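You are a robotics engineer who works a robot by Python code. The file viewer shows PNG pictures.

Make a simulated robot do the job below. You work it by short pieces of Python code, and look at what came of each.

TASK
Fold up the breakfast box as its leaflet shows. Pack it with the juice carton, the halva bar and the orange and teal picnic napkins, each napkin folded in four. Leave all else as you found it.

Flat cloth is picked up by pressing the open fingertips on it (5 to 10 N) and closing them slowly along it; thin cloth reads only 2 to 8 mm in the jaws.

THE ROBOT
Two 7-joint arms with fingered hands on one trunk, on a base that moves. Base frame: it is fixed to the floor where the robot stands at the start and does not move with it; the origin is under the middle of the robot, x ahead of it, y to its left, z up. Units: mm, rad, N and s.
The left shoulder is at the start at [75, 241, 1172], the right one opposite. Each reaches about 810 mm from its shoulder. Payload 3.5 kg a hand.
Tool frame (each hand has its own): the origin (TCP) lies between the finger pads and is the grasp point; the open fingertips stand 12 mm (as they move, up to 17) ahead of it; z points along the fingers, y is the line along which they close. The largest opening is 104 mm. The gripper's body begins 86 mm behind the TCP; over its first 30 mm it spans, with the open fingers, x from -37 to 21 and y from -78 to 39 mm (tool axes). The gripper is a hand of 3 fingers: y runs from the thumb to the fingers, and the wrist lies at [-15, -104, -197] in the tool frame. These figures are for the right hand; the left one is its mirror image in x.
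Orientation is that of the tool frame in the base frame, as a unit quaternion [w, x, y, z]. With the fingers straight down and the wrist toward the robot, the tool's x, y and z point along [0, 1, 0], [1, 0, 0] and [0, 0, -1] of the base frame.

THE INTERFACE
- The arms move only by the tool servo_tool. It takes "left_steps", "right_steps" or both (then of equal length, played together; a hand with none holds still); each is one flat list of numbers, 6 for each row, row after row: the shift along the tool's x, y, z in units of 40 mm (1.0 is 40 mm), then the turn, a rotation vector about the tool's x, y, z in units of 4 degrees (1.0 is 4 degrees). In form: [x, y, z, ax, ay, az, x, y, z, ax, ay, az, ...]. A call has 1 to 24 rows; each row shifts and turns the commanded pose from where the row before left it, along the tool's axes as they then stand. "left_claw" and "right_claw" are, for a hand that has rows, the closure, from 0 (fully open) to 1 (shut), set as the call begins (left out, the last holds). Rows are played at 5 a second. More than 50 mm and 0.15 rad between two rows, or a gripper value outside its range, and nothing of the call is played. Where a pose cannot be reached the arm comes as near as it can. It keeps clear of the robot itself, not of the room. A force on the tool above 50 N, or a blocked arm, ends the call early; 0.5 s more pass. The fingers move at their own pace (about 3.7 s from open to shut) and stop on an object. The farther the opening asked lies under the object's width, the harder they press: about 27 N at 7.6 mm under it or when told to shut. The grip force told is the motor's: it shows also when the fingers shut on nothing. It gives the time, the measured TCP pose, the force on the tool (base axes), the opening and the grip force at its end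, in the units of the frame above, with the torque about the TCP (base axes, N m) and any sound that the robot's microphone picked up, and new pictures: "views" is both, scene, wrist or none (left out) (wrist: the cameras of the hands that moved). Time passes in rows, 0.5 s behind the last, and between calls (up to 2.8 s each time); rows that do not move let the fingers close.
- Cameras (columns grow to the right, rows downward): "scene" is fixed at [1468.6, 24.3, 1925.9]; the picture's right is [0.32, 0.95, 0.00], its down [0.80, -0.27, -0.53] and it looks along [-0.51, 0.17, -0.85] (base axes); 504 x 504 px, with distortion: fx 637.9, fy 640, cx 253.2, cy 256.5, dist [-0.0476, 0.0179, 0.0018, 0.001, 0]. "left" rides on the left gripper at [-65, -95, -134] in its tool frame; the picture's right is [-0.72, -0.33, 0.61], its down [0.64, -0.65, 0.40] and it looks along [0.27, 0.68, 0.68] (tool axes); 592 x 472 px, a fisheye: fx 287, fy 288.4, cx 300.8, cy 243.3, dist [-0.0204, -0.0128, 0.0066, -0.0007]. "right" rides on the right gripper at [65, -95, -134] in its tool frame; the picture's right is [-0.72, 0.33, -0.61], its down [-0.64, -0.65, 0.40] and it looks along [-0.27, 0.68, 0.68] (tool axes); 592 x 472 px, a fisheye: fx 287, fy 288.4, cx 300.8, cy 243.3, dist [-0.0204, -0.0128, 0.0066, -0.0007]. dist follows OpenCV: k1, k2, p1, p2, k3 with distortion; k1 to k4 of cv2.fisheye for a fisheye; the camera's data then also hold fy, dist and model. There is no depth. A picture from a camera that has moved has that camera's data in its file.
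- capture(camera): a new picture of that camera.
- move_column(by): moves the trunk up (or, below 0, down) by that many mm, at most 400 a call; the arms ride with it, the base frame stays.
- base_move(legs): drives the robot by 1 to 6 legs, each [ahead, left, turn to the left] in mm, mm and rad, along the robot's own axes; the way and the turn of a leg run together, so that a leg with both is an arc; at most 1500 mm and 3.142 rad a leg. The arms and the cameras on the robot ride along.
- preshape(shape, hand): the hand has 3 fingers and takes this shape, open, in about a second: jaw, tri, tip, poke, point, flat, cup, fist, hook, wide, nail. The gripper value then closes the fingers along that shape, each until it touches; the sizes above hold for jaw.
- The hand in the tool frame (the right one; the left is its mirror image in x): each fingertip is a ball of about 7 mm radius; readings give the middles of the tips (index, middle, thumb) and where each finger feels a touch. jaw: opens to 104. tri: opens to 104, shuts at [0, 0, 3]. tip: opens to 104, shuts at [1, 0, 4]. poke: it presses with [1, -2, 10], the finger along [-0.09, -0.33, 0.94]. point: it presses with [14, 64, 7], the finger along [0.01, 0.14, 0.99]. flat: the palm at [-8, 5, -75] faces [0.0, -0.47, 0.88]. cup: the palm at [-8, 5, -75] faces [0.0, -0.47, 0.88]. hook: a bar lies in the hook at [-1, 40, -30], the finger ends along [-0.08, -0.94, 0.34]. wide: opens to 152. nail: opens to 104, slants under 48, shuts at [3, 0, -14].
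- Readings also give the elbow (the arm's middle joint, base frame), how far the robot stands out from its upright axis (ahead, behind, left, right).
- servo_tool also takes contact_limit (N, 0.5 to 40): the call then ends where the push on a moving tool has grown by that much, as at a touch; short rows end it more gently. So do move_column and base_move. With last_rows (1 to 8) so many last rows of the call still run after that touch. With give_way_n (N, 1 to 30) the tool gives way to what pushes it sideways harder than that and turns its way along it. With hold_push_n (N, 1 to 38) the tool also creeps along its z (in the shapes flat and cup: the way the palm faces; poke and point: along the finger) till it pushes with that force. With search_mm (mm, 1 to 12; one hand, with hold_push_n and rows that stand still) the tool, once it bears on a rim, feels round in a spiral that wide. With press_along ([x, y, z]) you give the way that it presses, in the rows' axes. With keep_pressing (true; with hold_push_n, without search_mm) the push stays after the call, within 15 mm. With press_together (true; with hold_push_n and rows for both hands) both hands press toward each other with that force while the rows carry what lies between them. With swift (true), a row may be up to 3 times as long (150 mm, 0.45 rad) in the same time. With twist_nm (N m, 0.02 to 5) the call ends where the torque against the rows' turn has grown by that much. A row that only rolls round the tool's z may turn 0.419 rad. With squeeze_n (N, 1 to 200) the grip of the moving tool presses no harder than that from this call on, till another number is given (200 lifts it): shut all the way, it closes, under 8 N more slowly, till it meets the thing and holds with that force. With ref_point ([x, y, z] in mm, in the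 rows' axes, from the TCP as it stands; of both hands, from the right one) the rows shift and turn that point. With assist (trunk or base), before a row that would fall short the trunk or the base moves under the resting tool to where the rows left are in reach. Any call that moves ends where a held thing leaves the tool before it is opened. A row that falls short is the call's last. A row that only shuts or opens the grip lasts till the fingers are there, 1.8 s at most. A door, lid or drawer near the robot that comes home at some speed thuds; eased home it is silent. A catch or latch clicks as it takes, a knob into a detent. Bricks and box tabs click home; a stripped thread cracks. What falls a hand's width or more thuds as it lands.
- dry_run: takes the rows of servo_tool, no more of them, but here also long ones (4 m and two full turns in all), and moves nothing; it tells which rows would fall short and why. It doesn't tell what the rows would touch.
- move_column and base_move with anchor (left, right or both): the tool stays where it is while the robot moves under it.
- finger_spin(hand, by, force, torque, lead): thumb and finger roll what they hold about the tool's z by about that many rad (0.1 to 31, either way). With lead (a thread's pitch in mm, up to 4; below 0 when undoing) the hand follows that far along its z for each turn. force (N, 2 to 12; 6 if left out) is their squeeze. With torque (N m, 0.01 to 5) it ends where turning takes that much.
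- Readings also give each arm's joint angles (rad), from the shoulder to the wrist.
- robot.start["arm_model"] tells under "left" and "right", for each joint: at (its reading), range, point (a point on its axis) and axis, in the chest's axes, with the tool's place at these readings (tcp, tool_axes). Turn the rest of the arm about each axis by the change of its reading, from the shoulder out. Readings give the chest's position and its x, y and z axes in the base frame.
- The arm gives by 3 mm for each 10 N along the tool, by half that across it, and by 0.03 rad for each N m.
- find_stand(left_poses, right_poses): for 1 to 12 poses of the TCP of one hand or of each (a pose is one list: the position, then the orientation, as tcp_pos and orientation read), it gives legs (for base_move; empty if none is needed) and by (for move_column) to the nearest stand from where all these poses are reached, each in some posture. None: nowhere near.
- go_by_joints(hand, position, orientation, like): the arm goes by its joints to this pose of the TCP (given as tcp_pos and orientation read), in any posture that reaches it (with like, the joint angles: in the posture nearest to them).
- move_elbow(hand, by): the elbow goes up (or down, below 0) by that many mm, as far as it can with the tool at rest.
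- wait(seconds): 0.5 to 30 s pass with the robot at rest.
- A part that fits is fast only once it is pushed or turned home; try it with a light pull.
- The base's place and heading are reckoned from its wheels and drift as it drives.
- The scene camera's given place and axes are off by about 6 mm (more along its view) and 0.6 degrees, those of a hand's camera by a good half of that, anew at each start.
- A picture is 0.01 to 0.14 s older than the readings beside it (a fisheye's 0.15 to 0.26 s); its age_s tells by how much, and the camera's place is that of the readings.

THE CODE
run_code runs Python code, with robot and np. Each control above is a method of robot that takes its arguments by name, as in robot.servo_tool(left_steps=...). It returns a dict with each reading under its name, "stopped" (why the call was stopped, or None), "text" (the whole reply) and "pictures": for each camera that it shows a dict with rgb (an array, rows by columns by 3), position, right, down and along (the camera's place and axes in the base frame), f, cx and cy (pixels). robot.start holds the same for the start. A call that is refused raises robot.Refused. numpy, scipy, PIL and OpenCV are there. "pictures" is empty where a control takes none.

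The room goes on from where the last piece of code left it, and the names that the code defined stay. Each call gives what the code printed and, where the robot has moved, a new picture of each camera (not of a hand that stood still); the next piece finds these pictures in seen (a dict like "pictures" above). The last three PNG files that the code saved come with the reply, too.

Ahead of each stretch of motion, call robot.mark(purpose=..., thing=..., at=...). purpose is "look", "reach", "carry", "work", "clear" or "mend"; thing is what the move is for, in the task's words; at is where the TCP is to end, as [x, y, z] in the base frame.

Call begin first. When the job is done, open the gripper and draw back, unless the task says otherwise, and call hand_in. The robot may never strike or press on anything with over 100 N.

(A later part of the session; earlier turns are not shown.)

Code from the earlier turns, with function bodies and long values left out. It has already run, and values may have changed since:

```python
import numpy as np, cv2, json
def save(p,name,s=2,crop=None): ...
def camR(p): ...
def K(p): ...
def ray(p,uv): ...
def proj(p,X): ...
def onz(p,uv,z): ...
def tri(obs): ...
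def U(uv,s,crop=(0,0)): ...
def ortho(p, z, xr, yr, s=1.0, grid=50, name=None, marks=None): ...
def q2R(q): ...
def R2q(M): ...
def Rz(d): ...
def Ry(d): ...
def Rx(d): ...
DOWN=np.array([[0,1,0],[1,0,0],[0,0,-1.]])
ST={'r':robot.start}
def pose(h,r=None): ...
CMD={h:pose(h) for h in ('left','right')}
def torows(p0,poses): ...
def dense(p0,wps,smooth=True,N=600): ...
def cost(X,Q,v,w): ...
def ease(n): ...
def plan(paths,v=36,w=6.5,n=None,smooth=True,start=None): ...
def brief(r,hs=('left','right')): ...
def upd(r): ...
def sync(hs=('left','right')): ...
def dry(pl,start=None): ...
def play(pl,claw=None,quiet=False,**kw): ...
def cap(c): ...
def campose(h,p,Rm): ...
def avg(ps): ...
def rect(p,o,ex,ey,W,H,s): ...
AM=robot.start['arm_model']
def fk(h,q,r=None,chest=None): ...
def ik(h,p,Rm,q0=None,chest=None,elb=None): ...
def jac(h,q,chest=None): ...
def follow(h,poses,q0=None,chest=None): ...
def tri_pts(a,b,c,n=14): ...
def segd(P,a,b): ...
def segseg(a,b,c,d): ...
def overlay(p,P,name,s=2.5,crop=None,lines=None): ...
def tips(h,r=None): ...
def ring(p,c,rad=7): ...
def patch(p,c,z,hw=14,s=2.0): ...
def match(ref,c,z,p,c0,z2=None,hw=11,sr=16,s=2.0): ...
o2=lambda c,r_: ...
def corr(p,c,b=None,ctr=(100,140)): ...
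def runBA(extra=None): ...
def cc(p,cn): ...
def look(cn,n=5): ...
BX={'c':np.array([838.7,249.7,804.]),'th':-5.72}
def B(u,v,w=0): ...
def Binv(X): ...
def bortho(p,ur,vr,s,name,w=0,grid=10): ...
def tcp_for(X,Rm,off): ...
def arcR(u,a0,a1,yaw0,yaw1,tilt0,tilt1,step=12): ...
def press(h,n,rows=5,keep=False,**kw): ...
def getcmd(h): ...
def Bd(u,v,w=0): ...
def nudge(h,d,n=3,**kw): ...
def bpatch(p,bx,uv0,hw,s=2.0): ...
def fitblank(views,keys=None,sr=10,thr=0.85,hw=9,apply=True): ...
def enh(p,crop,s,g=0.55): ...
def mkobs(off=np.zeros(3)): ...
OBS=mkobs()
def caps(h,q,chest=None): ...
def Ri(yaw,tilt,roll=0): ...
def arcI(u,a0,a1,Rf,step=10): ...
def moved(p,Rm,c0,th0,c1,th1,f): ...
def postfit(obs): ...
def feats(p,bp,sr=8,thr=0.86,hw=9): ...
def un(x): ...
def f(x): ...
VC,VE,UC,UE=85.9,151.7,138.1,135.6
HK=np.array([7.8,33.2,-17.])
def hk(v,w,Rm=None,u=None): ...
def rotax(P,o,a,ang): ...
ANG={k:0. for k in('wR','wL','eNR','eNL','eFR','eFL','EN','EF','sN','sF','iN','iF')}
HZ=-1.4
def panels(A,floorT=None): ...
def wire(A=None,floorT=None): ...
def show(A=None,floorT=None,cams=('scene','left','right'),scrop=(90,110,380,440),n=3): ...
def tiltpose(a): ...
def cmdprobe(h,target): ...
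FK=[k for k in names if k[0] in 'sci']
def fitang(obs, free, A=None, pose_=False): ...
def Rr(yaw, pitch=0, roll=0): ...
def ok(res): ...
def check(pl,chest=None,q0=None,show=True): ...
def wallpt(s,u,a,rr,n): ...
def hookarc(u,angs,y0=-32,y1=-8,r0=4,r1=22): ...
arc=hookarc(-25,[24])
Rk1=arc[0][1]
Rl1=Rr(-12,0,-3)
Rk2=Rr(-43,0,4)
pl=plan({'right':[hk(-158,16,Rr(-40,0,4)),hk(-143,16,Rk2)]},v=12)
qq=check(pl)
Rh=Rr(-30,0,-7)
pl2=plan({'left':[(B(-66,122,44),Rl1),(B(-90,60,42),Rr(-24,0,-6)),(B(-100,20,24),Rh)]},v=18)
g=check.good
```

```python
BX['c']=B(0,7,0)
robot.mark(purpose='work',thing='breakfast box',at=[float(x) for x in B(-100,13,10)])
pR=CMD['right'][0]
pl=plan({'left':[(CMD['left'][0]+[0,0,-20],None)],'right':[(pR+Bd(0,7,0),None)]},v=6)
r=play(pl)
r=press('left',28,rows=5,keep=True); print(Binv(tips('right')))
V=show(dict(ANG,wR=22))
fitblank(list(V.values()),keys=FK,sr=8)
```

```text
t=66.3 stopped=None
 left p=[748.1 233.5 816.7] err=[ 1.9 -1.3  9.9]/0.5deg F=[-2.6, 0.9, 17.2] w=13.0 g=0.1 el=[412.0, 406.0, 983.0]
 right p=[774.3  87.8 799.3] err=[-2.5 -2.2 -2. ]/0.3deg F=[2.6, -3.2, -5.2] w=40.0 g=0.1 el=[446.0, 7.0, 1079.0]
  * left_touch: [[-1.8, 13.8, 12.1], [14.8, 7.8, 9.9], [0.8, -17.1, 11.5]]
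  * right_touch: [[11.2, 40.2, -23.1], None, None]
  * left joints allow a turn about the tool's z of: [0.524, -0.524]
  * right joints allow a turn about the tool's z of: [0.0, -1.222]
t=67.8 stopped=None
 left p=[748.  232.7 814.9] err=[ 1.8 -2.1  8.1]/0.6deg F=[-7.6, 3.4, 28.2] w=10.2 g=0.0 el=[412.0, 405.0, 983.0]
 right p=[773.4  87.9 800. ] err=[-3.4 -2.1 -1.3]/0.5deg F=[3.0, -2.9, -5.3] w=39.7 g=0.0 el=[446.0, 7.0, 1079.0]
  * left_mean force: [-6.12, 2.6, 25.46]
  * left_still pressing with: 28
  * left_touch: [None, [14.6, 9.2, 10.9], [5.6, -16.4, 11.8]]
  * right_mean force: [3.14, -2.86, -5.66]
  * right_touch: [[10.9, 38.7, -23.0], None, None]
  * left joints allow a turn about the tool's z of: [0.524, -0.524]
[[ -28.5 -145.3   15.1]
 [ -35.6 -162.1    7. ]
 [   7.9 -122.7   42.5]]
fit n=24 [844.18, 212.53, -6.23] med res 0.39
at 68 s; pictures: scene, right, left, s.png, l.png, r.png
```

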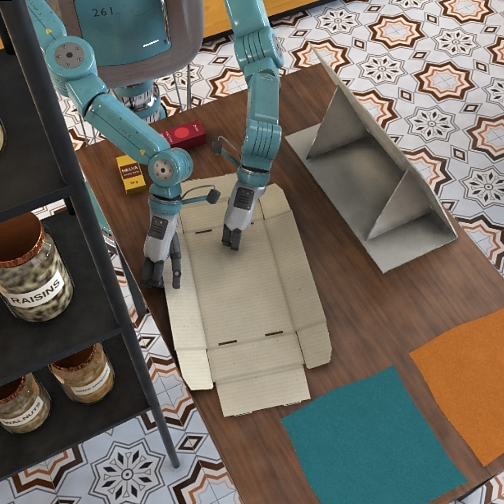

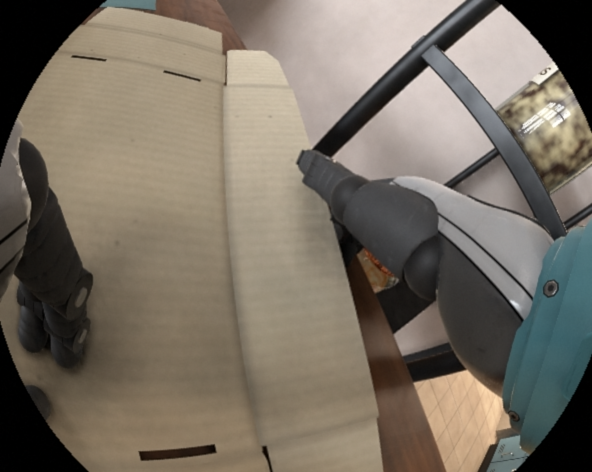

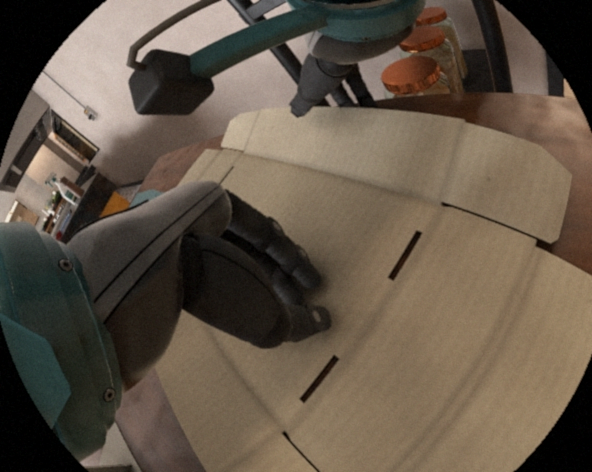

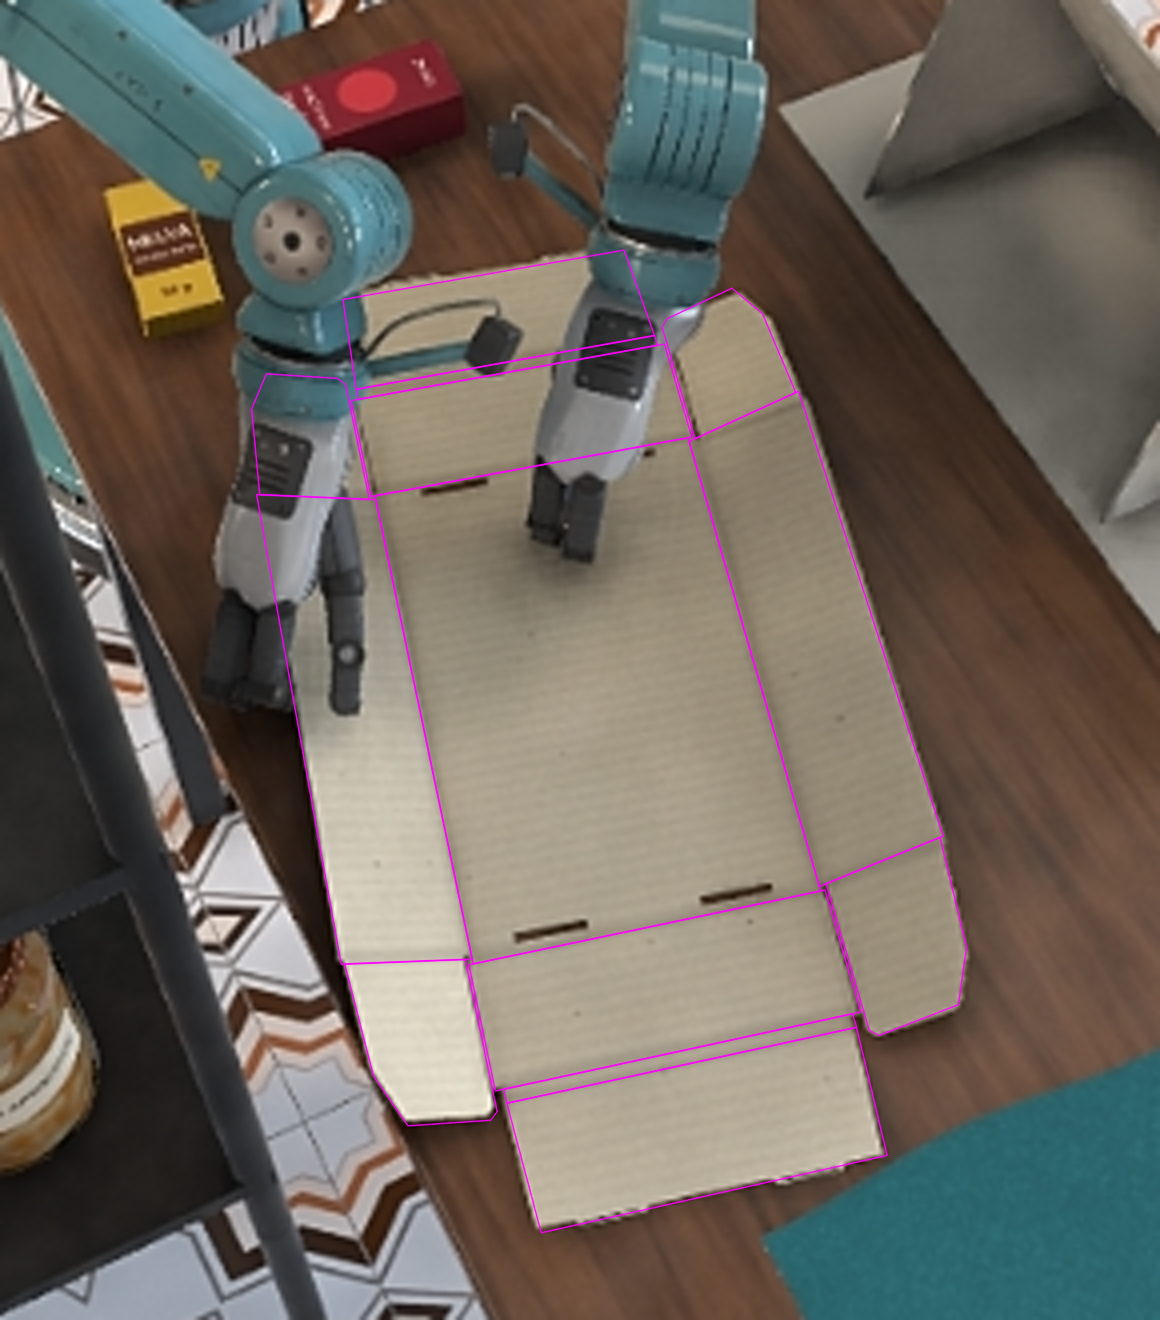

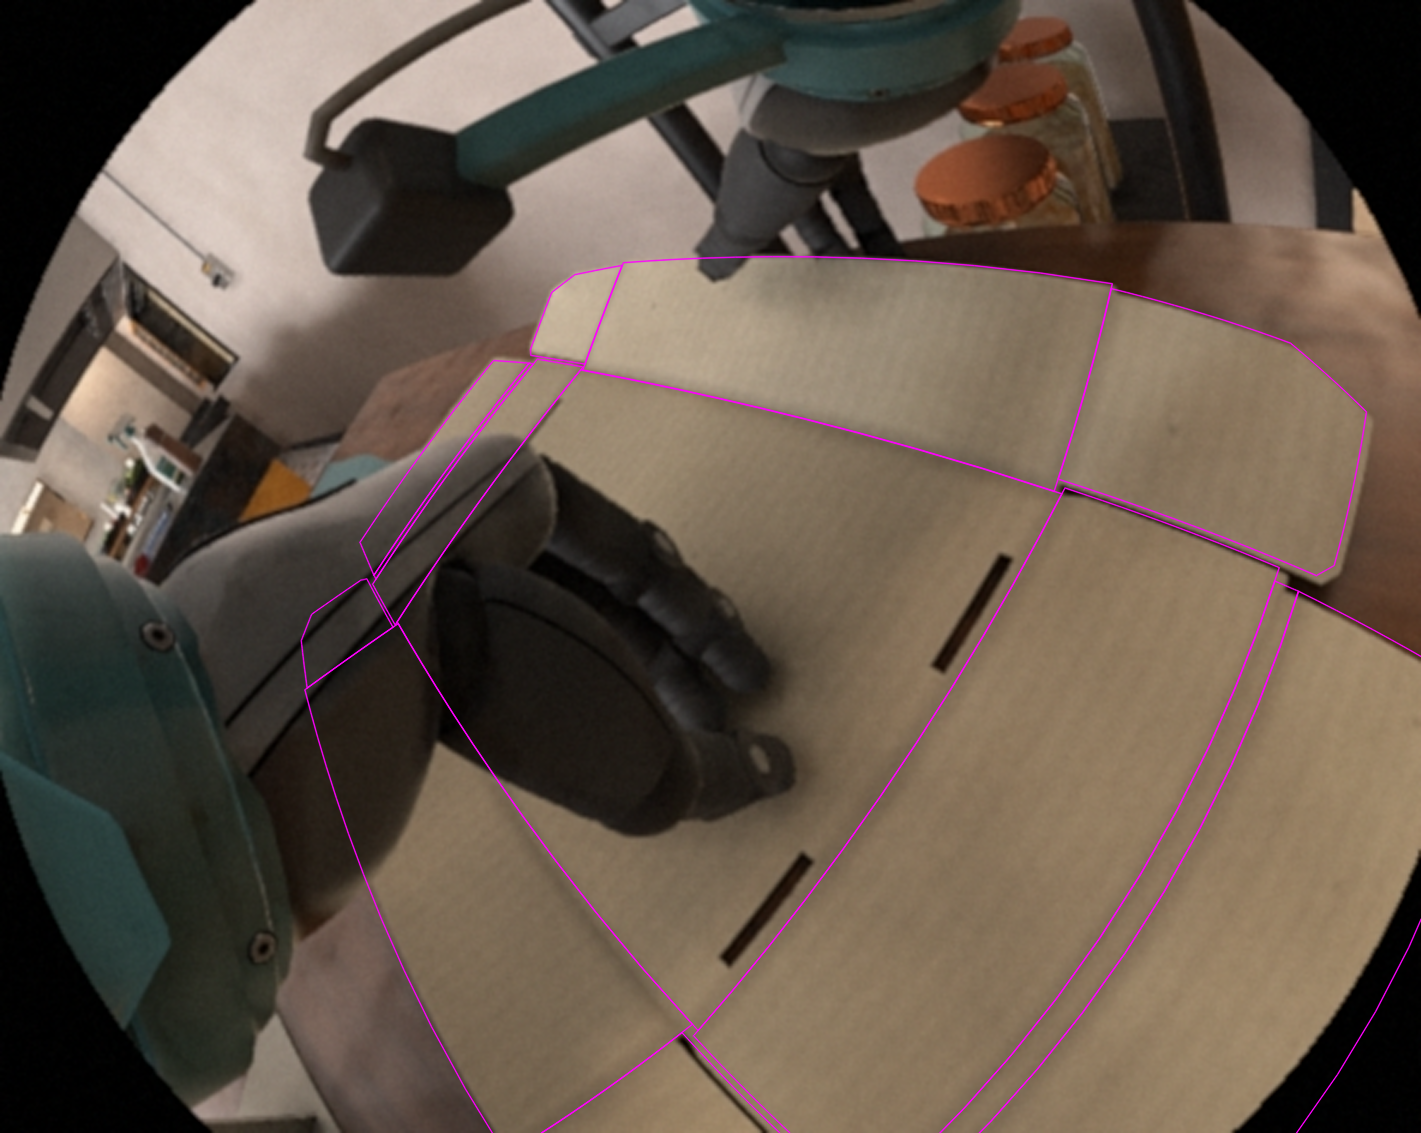

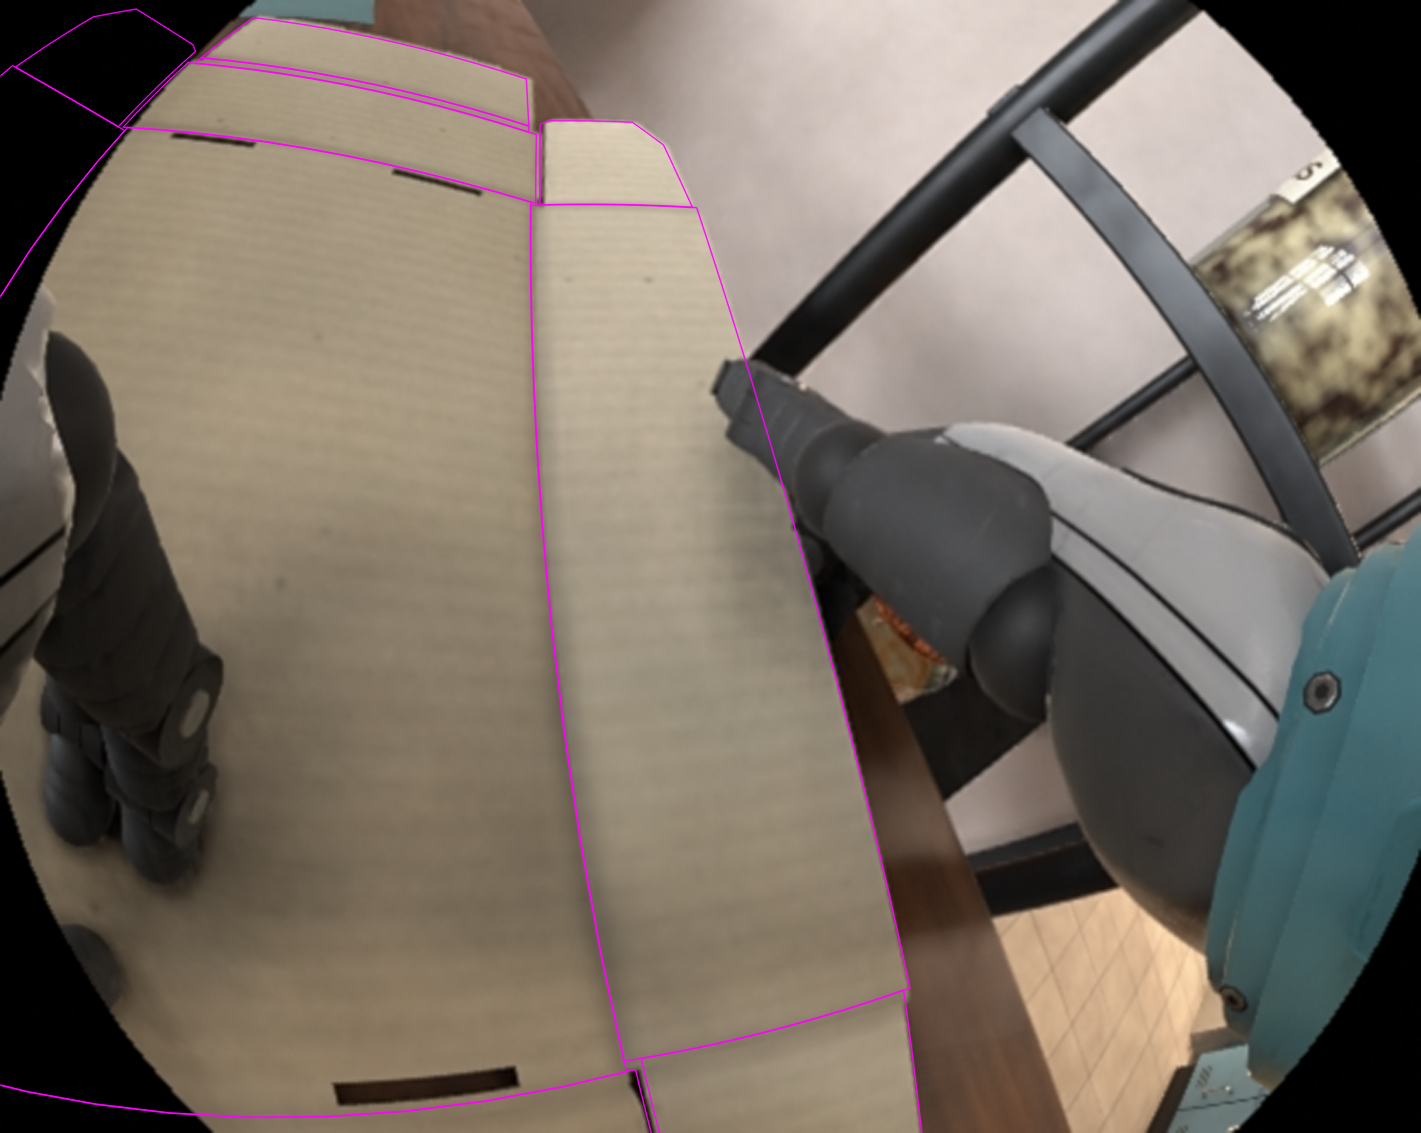

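```python
def hookarc(u,angs,y0=-43,y1=-12,r0=4,r1=22):
    out=[]
    for a in angs:
        f=np.clip((a-28)/80,0,1); Rm=Rr(y0+(y1-y0)*f,0,r0+(r1-r0)*f)
        out.append((tcp_for(wallpt(-1,u,a,np.interp(a,[22,35,50,80,130],[60,57.5,56,54,51]),8.0),Rm,HK),Rm))
    return out
pl=plan({'right':hookarc(-26,np.linspace(30,122,9))},v=14,w=4); check(pl)
if check.good:
    robot.mark(purpose='work',thing='breakfast box',at=[float(x) for x in pl['right'][-1][0]])
    r=play(pl); print(Binv(tips('right')))
    V=show(dict(ANG,wR=120))
```

```text
right n 12 err 0.0 {'stand': (295, 'cam', 1), 'shelf': (65, 'fore', 9), 'table': (113, 'wr', 0)} el [ 462.5  -95.7 1076.7] q [1.4, 0.09, -1.59, 0.93, 0.76, -0.79, 1.5] margin 0.13
 arms apart (13, 'hand', 'cam', 0)
t=70.7 stopped=None
 left p=[748.6 233.1 814.7] err=[ 2.4 -1.7  7.9]/1.3deg F=[-5.0, 4.2, 25.1] w=11.2 g=0.0 el=[410.0, 406.0, 981.0]
 right p=[778.5 154.  831.9] err=[-0.1 -2.4  1.3]/0.8deg F=[-1.5, -5.0, 1.3] w=39.1 g=0.1 el=[463.0, -99.0, 1072.0]
  * left_still pressing with: 28
  * left_touch: [None, [14.9, 9.5, 11.0], [4.7, -14.1, 11.1]]
  * right_touch: [[12.3, 26.1, -11.0], None, None]
  * right joints allow a turn about the tool's z of: [0.524, -0.524]
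[[-27.6 -67.9  48.4]
 [-23.5 -83.3  35.4]
 [ -8.3 -40.7  87.2]]
at 71 s; pictures: scene, right, s.png, l.png, r.png
```

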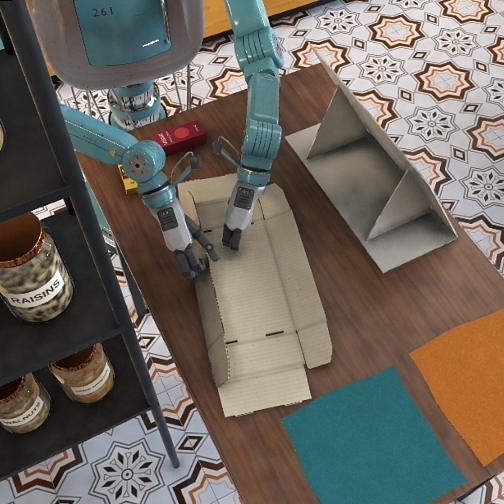

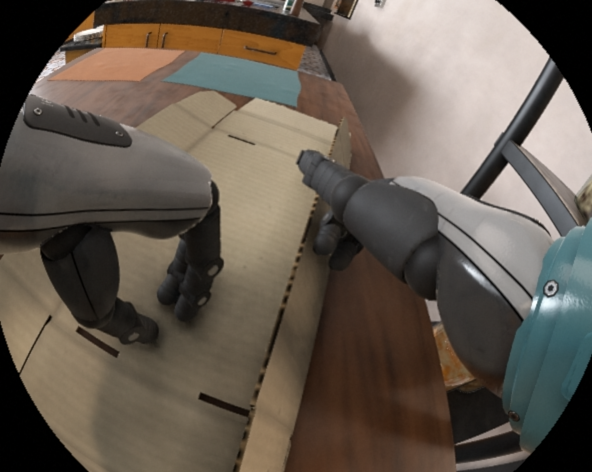

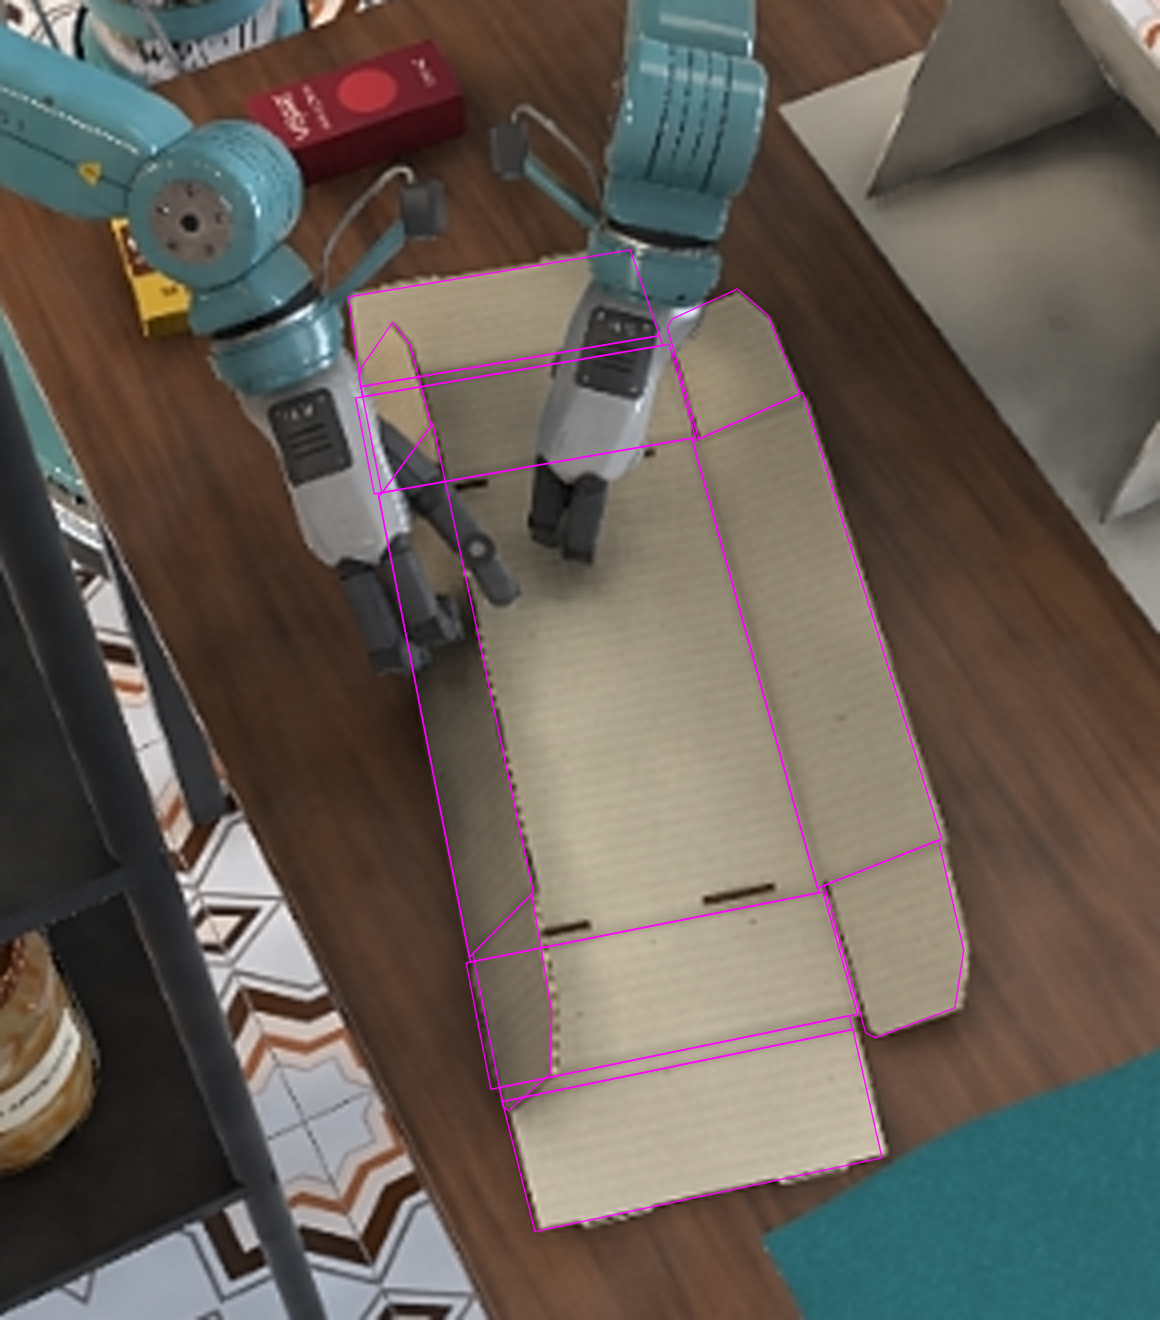

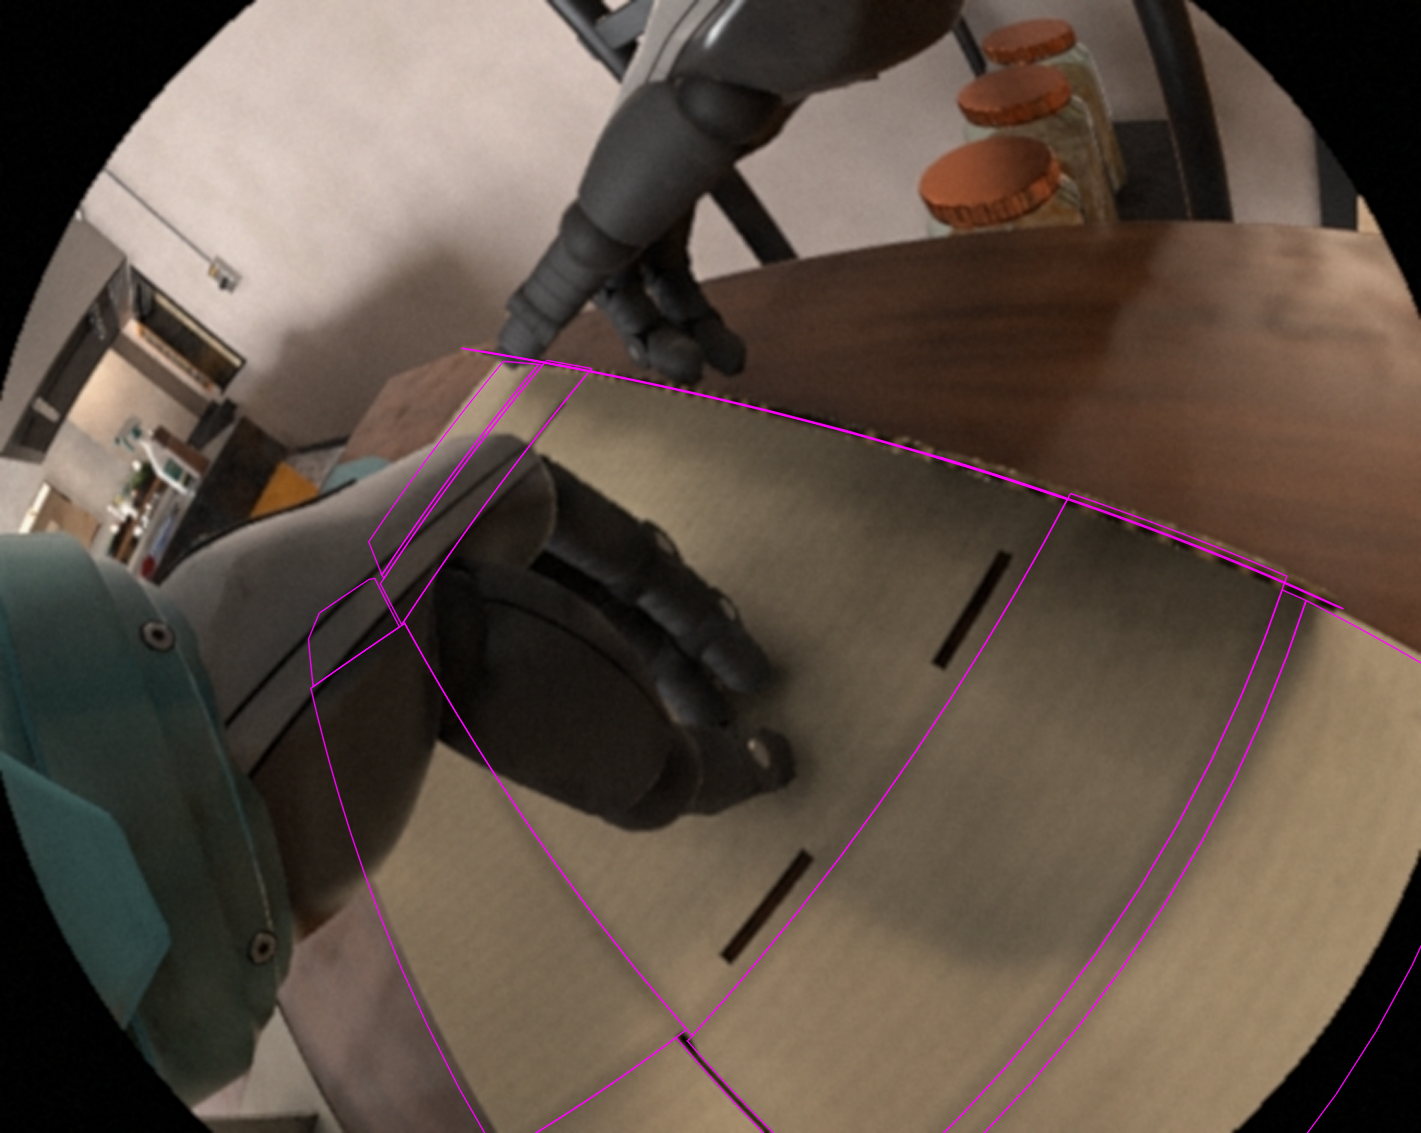

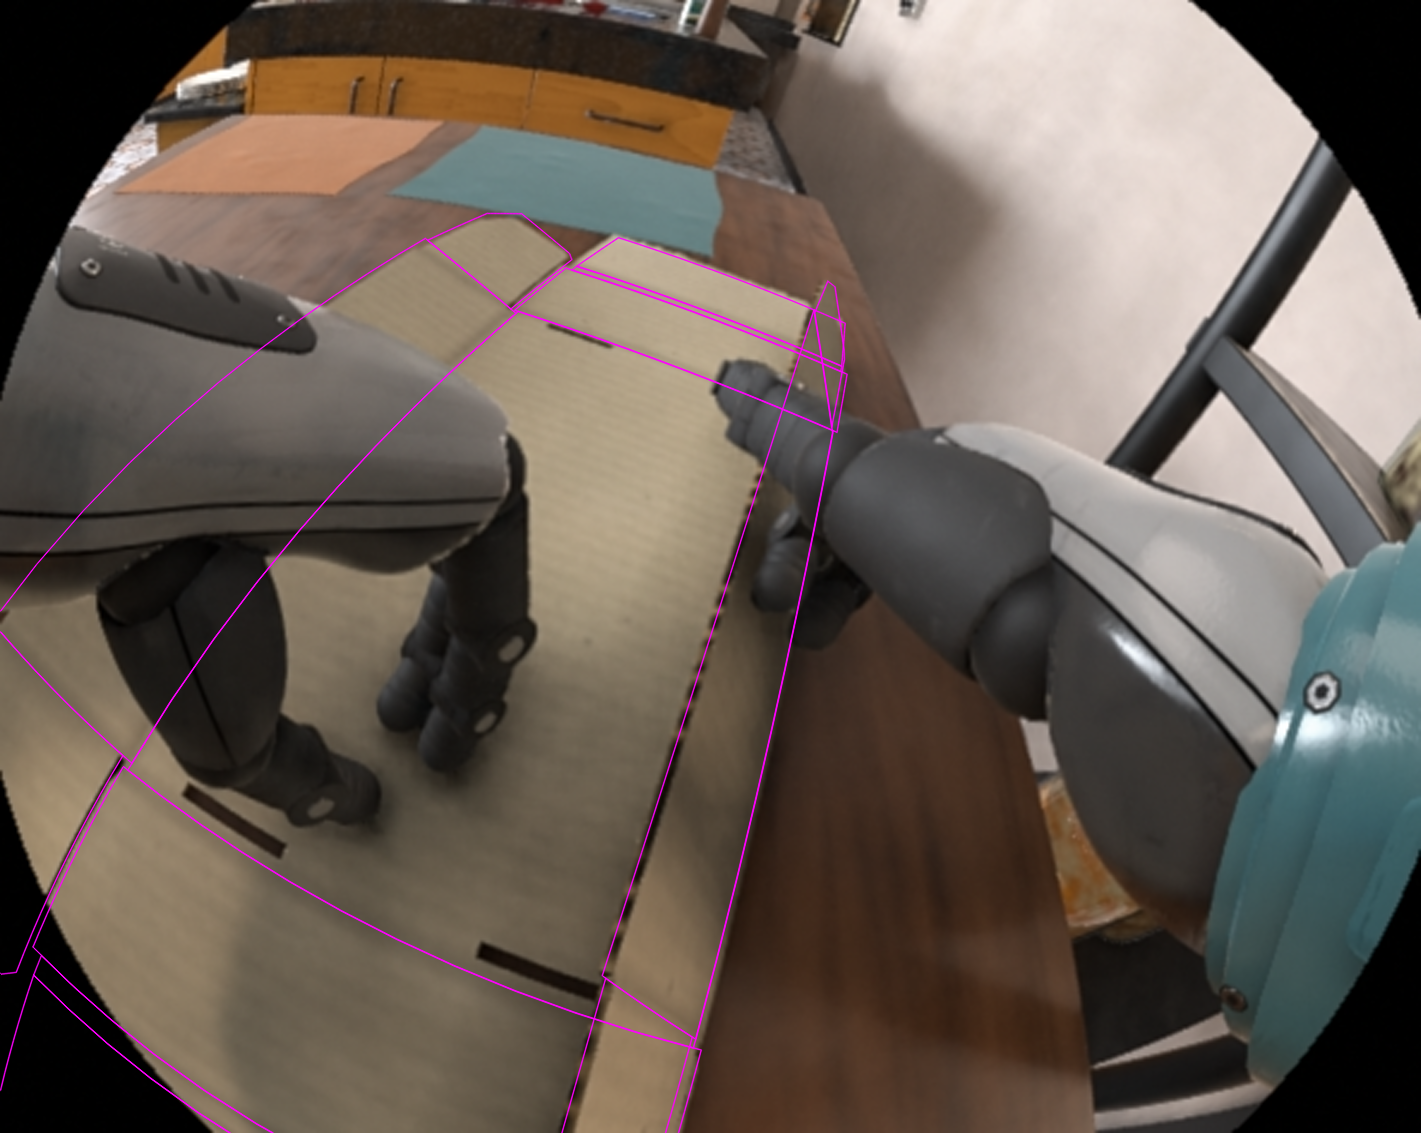

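```python
Rm=CMD['right'][1]
pl=plan({'right':[(tcp_for(wallpt(-1,-26,a,53,8.0),Rm,HK),Rm) for a in (105,90,74)]},v=14); check(pl)
robot.mark(purpose='work',thing='breakfast box',at=[float(x) for x in pl['right'][-1][0]])
r=play(pl)
V=show(dict(ANG,wR=85))
```

```text
right n 4 err 0.0 {'stand': (307, 'cam', 0), 'shelf': (45, 'fore', 3), 'table': (126, 'wr', 3)} el [ 457.9 -139.7 1073.6] q [1.38, 0.23, -1.55, 1.08, 0.74, -0.81, 1.49] margin 0.52
 arms apart (42, 'cam', 'cam', 0)
t=72.9 stopped=None
 left p=[749.1 232.2 814.8] err=[ 2.9 -2.6  8. ]/1.5deg F=[-5.8, 3.6, 29.1] w=13.0 g=4.9 el=[411.0, 405.0, 981.0]
 right p=[774.8 114.1 830.7] err=[ 0.9  0.3 -0.8]/0.6deg F=[-0.5, -0.7, 0.2] w=39.4 g=0.1 el=[461.0, -139.0, 1074.0]
  * left_still pressing with: 28
  * left_touch: [None, [14.8, 9.3, 10.9], [3.8, -15.8, 11.3]]
  * right_touch: [[14.2, 31.5, -16.4], None, None]
  * right joints allow a turn about the tool's z of: [0.873, -0.524]
at 73 s; pictures: scene, right, s.png, l.png, r.png
```

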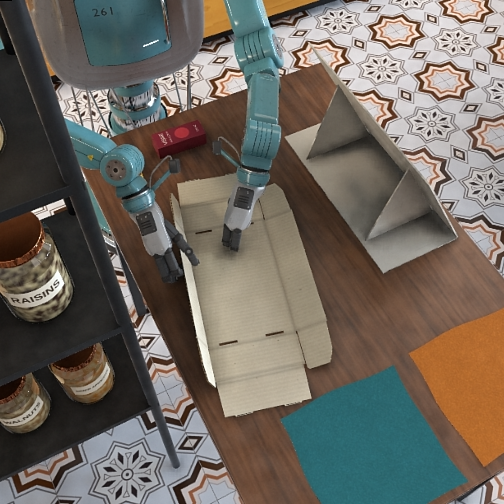

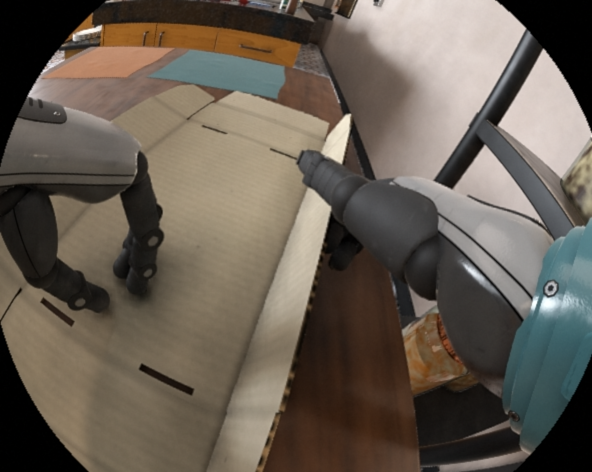

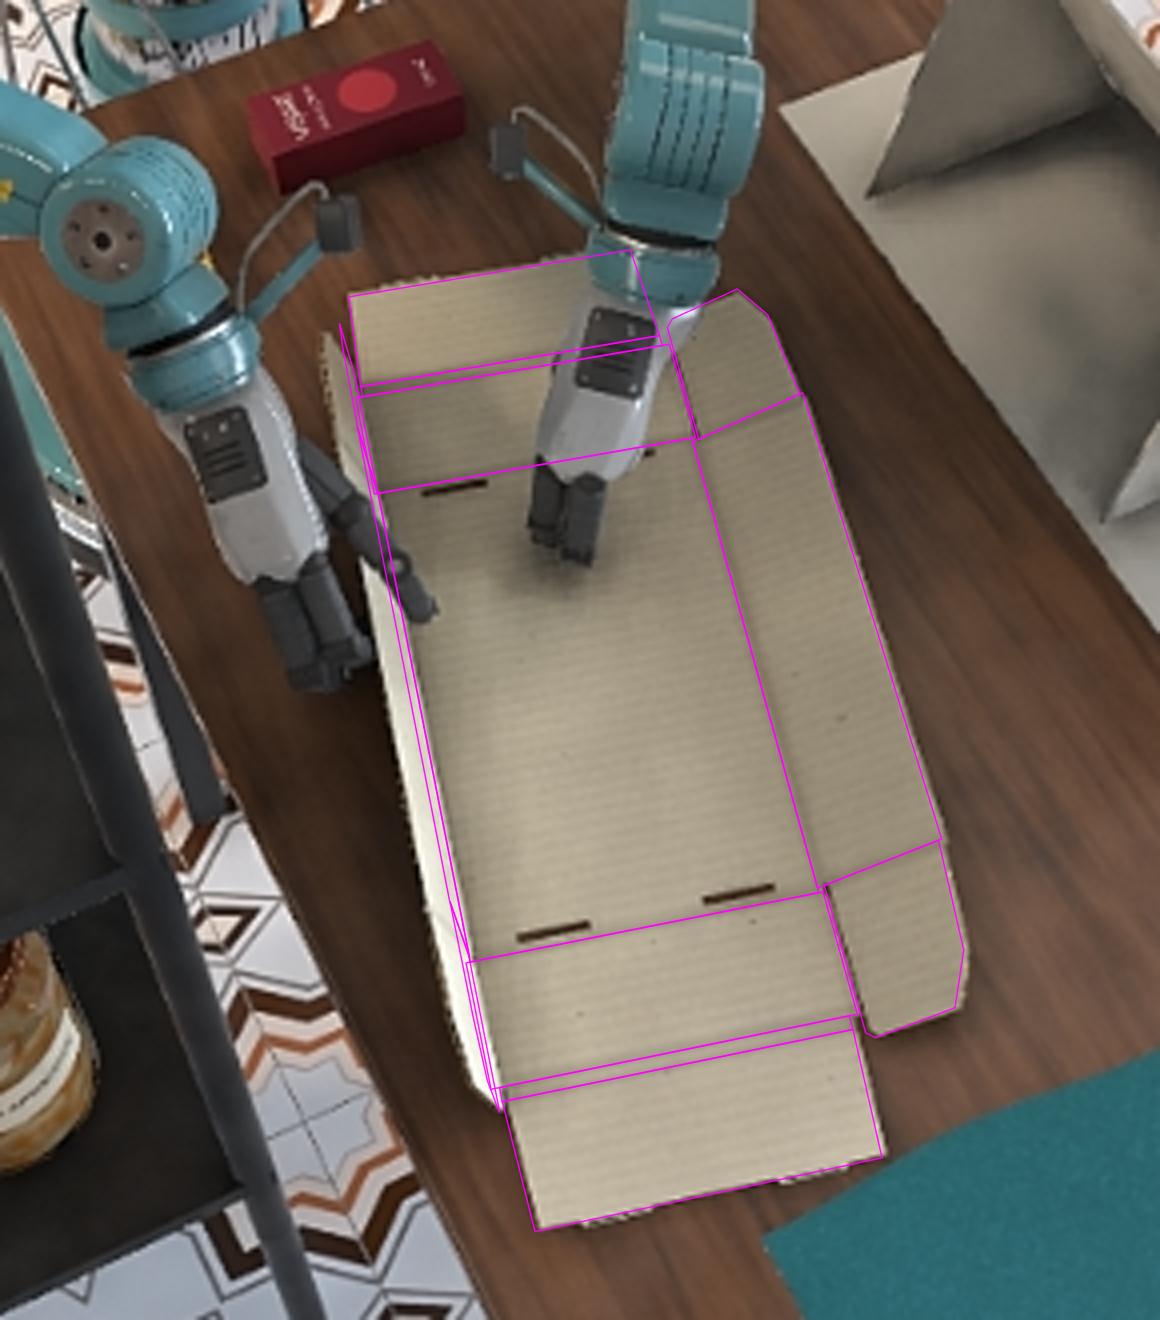

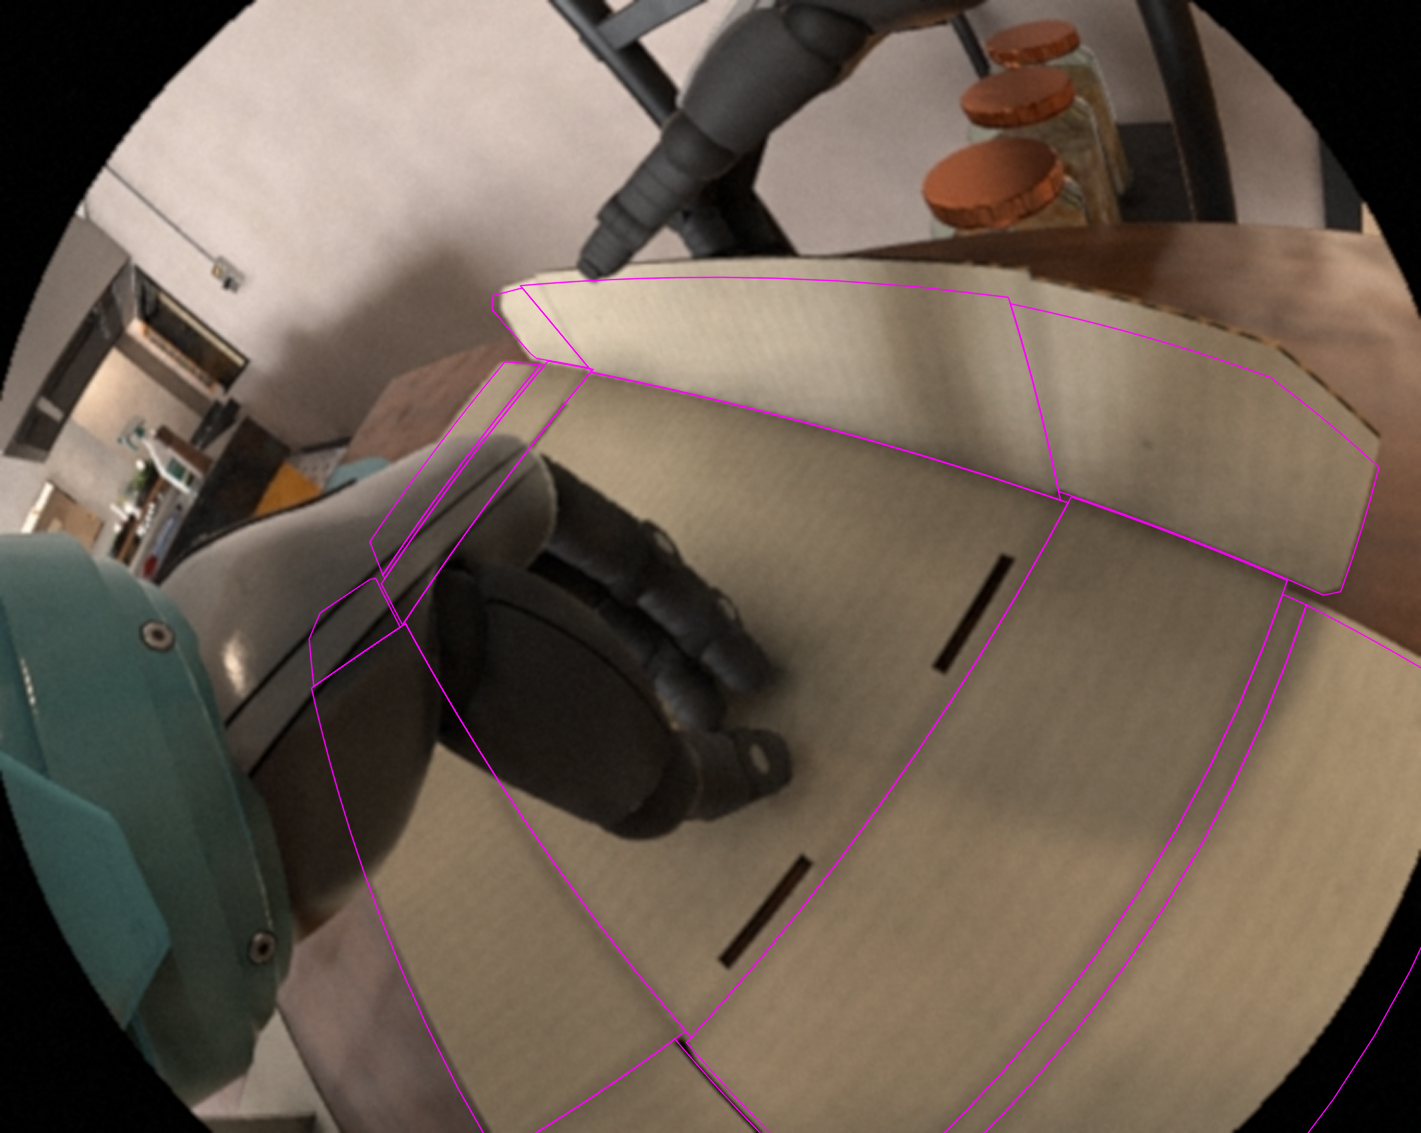

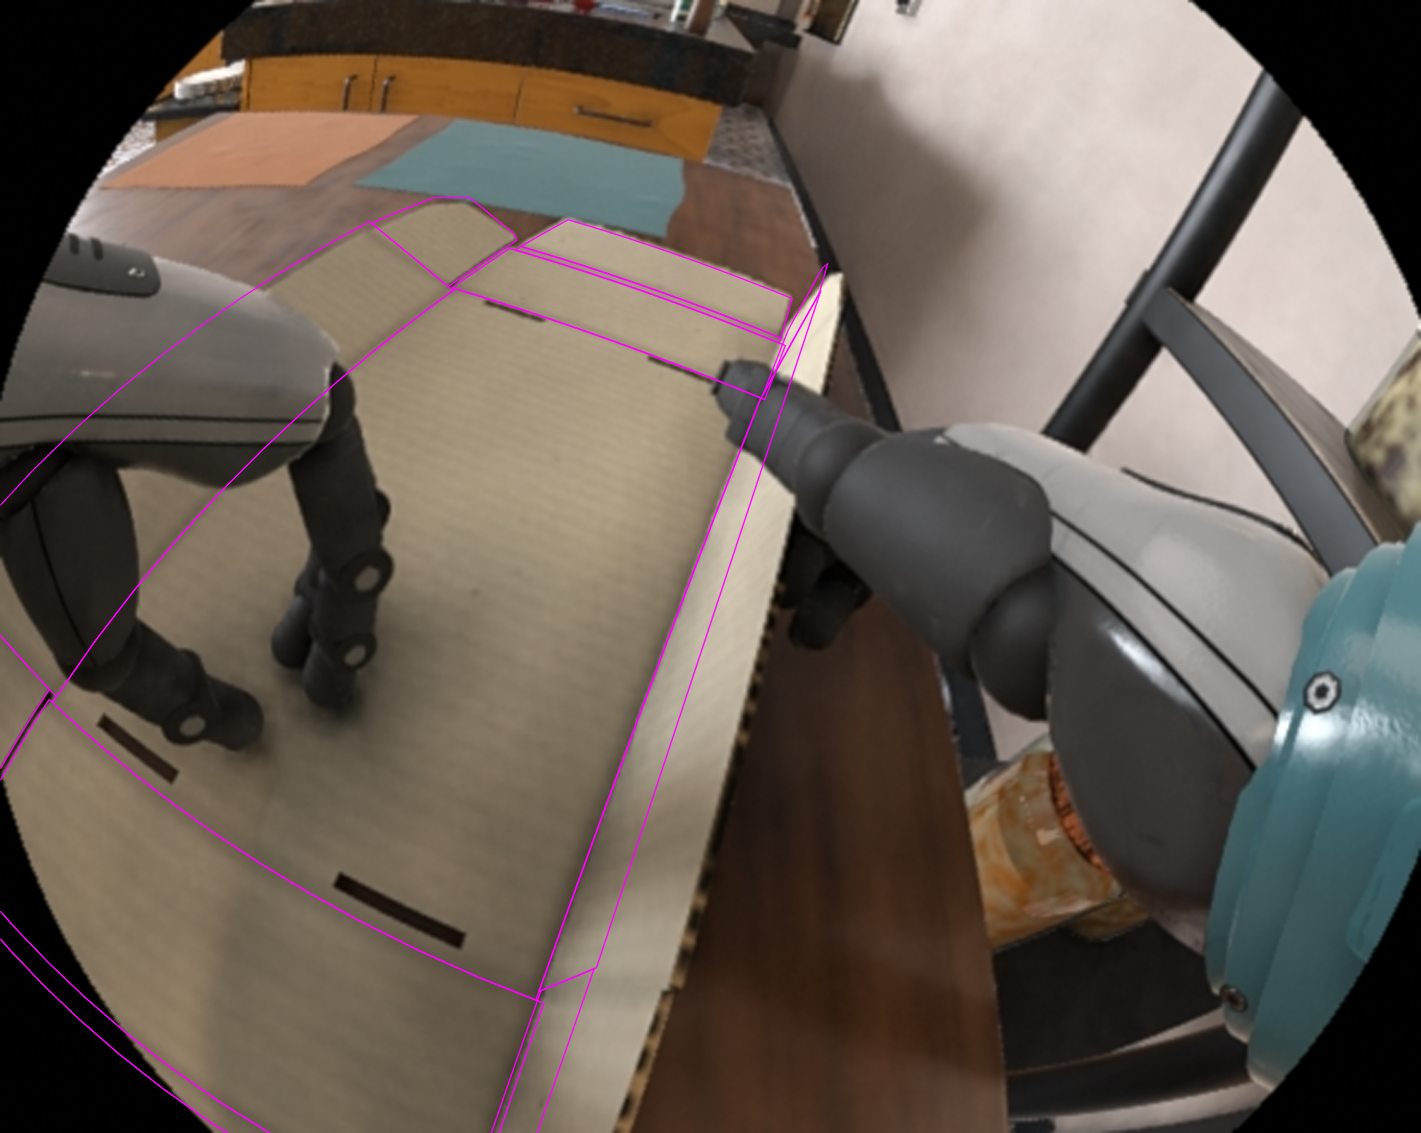

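```python
names=[n for n,v in list(globals().items()) if callable(v) and getattr(v,'__module__',None) in (None,'__main__','builtins',__name__) and hasattr(v,'__code__')]
ANG['wR']=73
show()
print(pose('left'),pose('right'))
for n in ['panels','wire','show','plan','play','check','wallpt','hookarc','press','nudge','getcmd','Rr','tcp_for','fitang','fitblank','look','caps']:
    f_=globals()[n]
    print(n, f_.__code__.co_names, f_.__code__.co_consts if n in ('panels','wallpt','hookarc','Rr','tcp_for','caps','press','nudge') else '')
```

```text
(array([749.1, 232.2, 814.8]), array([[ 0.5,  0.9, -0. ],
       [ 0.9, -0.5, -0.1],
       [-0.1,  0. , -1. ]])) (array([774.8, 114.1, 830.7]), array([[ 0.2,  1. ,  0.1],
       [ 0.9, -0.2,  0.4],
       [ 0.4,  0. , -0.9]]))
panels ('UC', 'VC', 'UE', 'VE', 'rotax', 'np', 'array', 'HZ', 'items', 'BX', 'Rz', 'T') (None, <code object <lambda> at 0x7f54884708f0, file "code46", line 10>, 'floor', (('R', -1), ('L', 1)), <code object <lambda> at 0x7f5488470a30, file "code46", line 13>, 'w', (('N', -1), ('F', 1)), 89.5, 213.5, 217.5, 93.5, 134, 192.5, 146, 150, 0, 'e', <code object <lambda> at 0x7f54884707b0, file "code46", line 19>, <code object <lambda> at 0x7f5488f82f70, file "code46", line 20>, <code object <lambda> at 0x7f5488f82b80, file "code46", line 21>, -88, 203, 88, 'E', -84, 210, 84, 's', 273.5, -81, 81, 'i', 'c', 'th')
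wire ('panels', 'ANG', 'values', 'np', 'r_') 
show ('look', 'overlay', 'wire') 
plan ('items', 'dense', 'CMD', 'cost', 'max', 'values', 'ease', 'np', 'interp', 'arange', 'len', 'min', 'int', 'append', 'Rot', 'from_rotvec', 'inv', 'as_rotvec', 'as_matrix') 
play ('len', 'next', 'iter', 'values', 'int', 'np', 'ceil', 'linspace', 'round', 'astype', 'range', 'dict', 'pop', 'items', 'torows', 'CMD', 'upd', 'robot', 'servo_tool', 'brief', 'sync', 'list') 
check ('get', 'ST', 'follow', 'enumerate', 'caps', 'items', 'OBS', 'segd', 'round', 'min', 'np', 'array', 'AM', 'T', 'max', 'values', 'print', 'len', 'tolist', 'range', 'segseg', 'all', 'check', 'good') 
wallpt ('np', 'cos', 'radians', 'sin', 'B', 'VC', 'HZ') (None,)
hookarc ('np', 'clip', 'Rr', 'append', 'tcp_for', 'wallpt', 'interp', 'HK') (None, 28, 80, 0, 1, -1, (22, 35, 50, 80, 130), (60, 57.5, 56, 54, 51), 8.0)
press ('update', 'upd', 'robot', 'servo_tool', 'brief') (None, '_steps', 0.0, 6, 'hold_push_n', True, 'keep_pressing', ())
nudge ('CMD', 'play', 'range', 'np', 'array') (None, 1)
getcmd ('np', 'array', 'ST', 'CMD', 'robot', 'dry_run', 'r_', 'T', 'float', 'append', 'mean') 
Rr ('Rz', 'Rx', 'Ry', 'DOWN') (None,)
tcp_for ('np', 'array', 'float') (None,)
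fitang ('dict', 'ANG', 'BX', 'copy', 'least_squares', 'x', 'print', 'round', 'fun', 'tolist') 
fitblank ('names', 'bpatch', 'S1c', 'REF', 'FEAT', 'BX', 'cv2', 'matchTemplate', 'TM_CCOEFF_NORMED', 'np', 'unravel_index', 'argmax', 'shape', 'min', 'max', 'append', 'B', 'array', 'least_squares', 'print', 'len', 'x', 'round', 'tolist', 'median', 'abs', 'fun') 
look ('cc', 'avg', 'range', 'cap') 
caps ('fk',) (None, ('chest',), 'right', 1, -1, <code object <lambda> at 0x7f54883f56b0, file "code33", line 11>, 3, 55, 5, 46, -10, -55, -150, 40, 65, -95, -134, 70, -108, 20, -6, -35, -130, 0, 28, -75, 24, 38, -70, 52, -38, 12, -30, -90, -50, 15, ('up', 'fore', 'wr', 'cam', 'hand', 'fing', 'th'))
at 73 s; pictures: s.png, l.png, r.png
```

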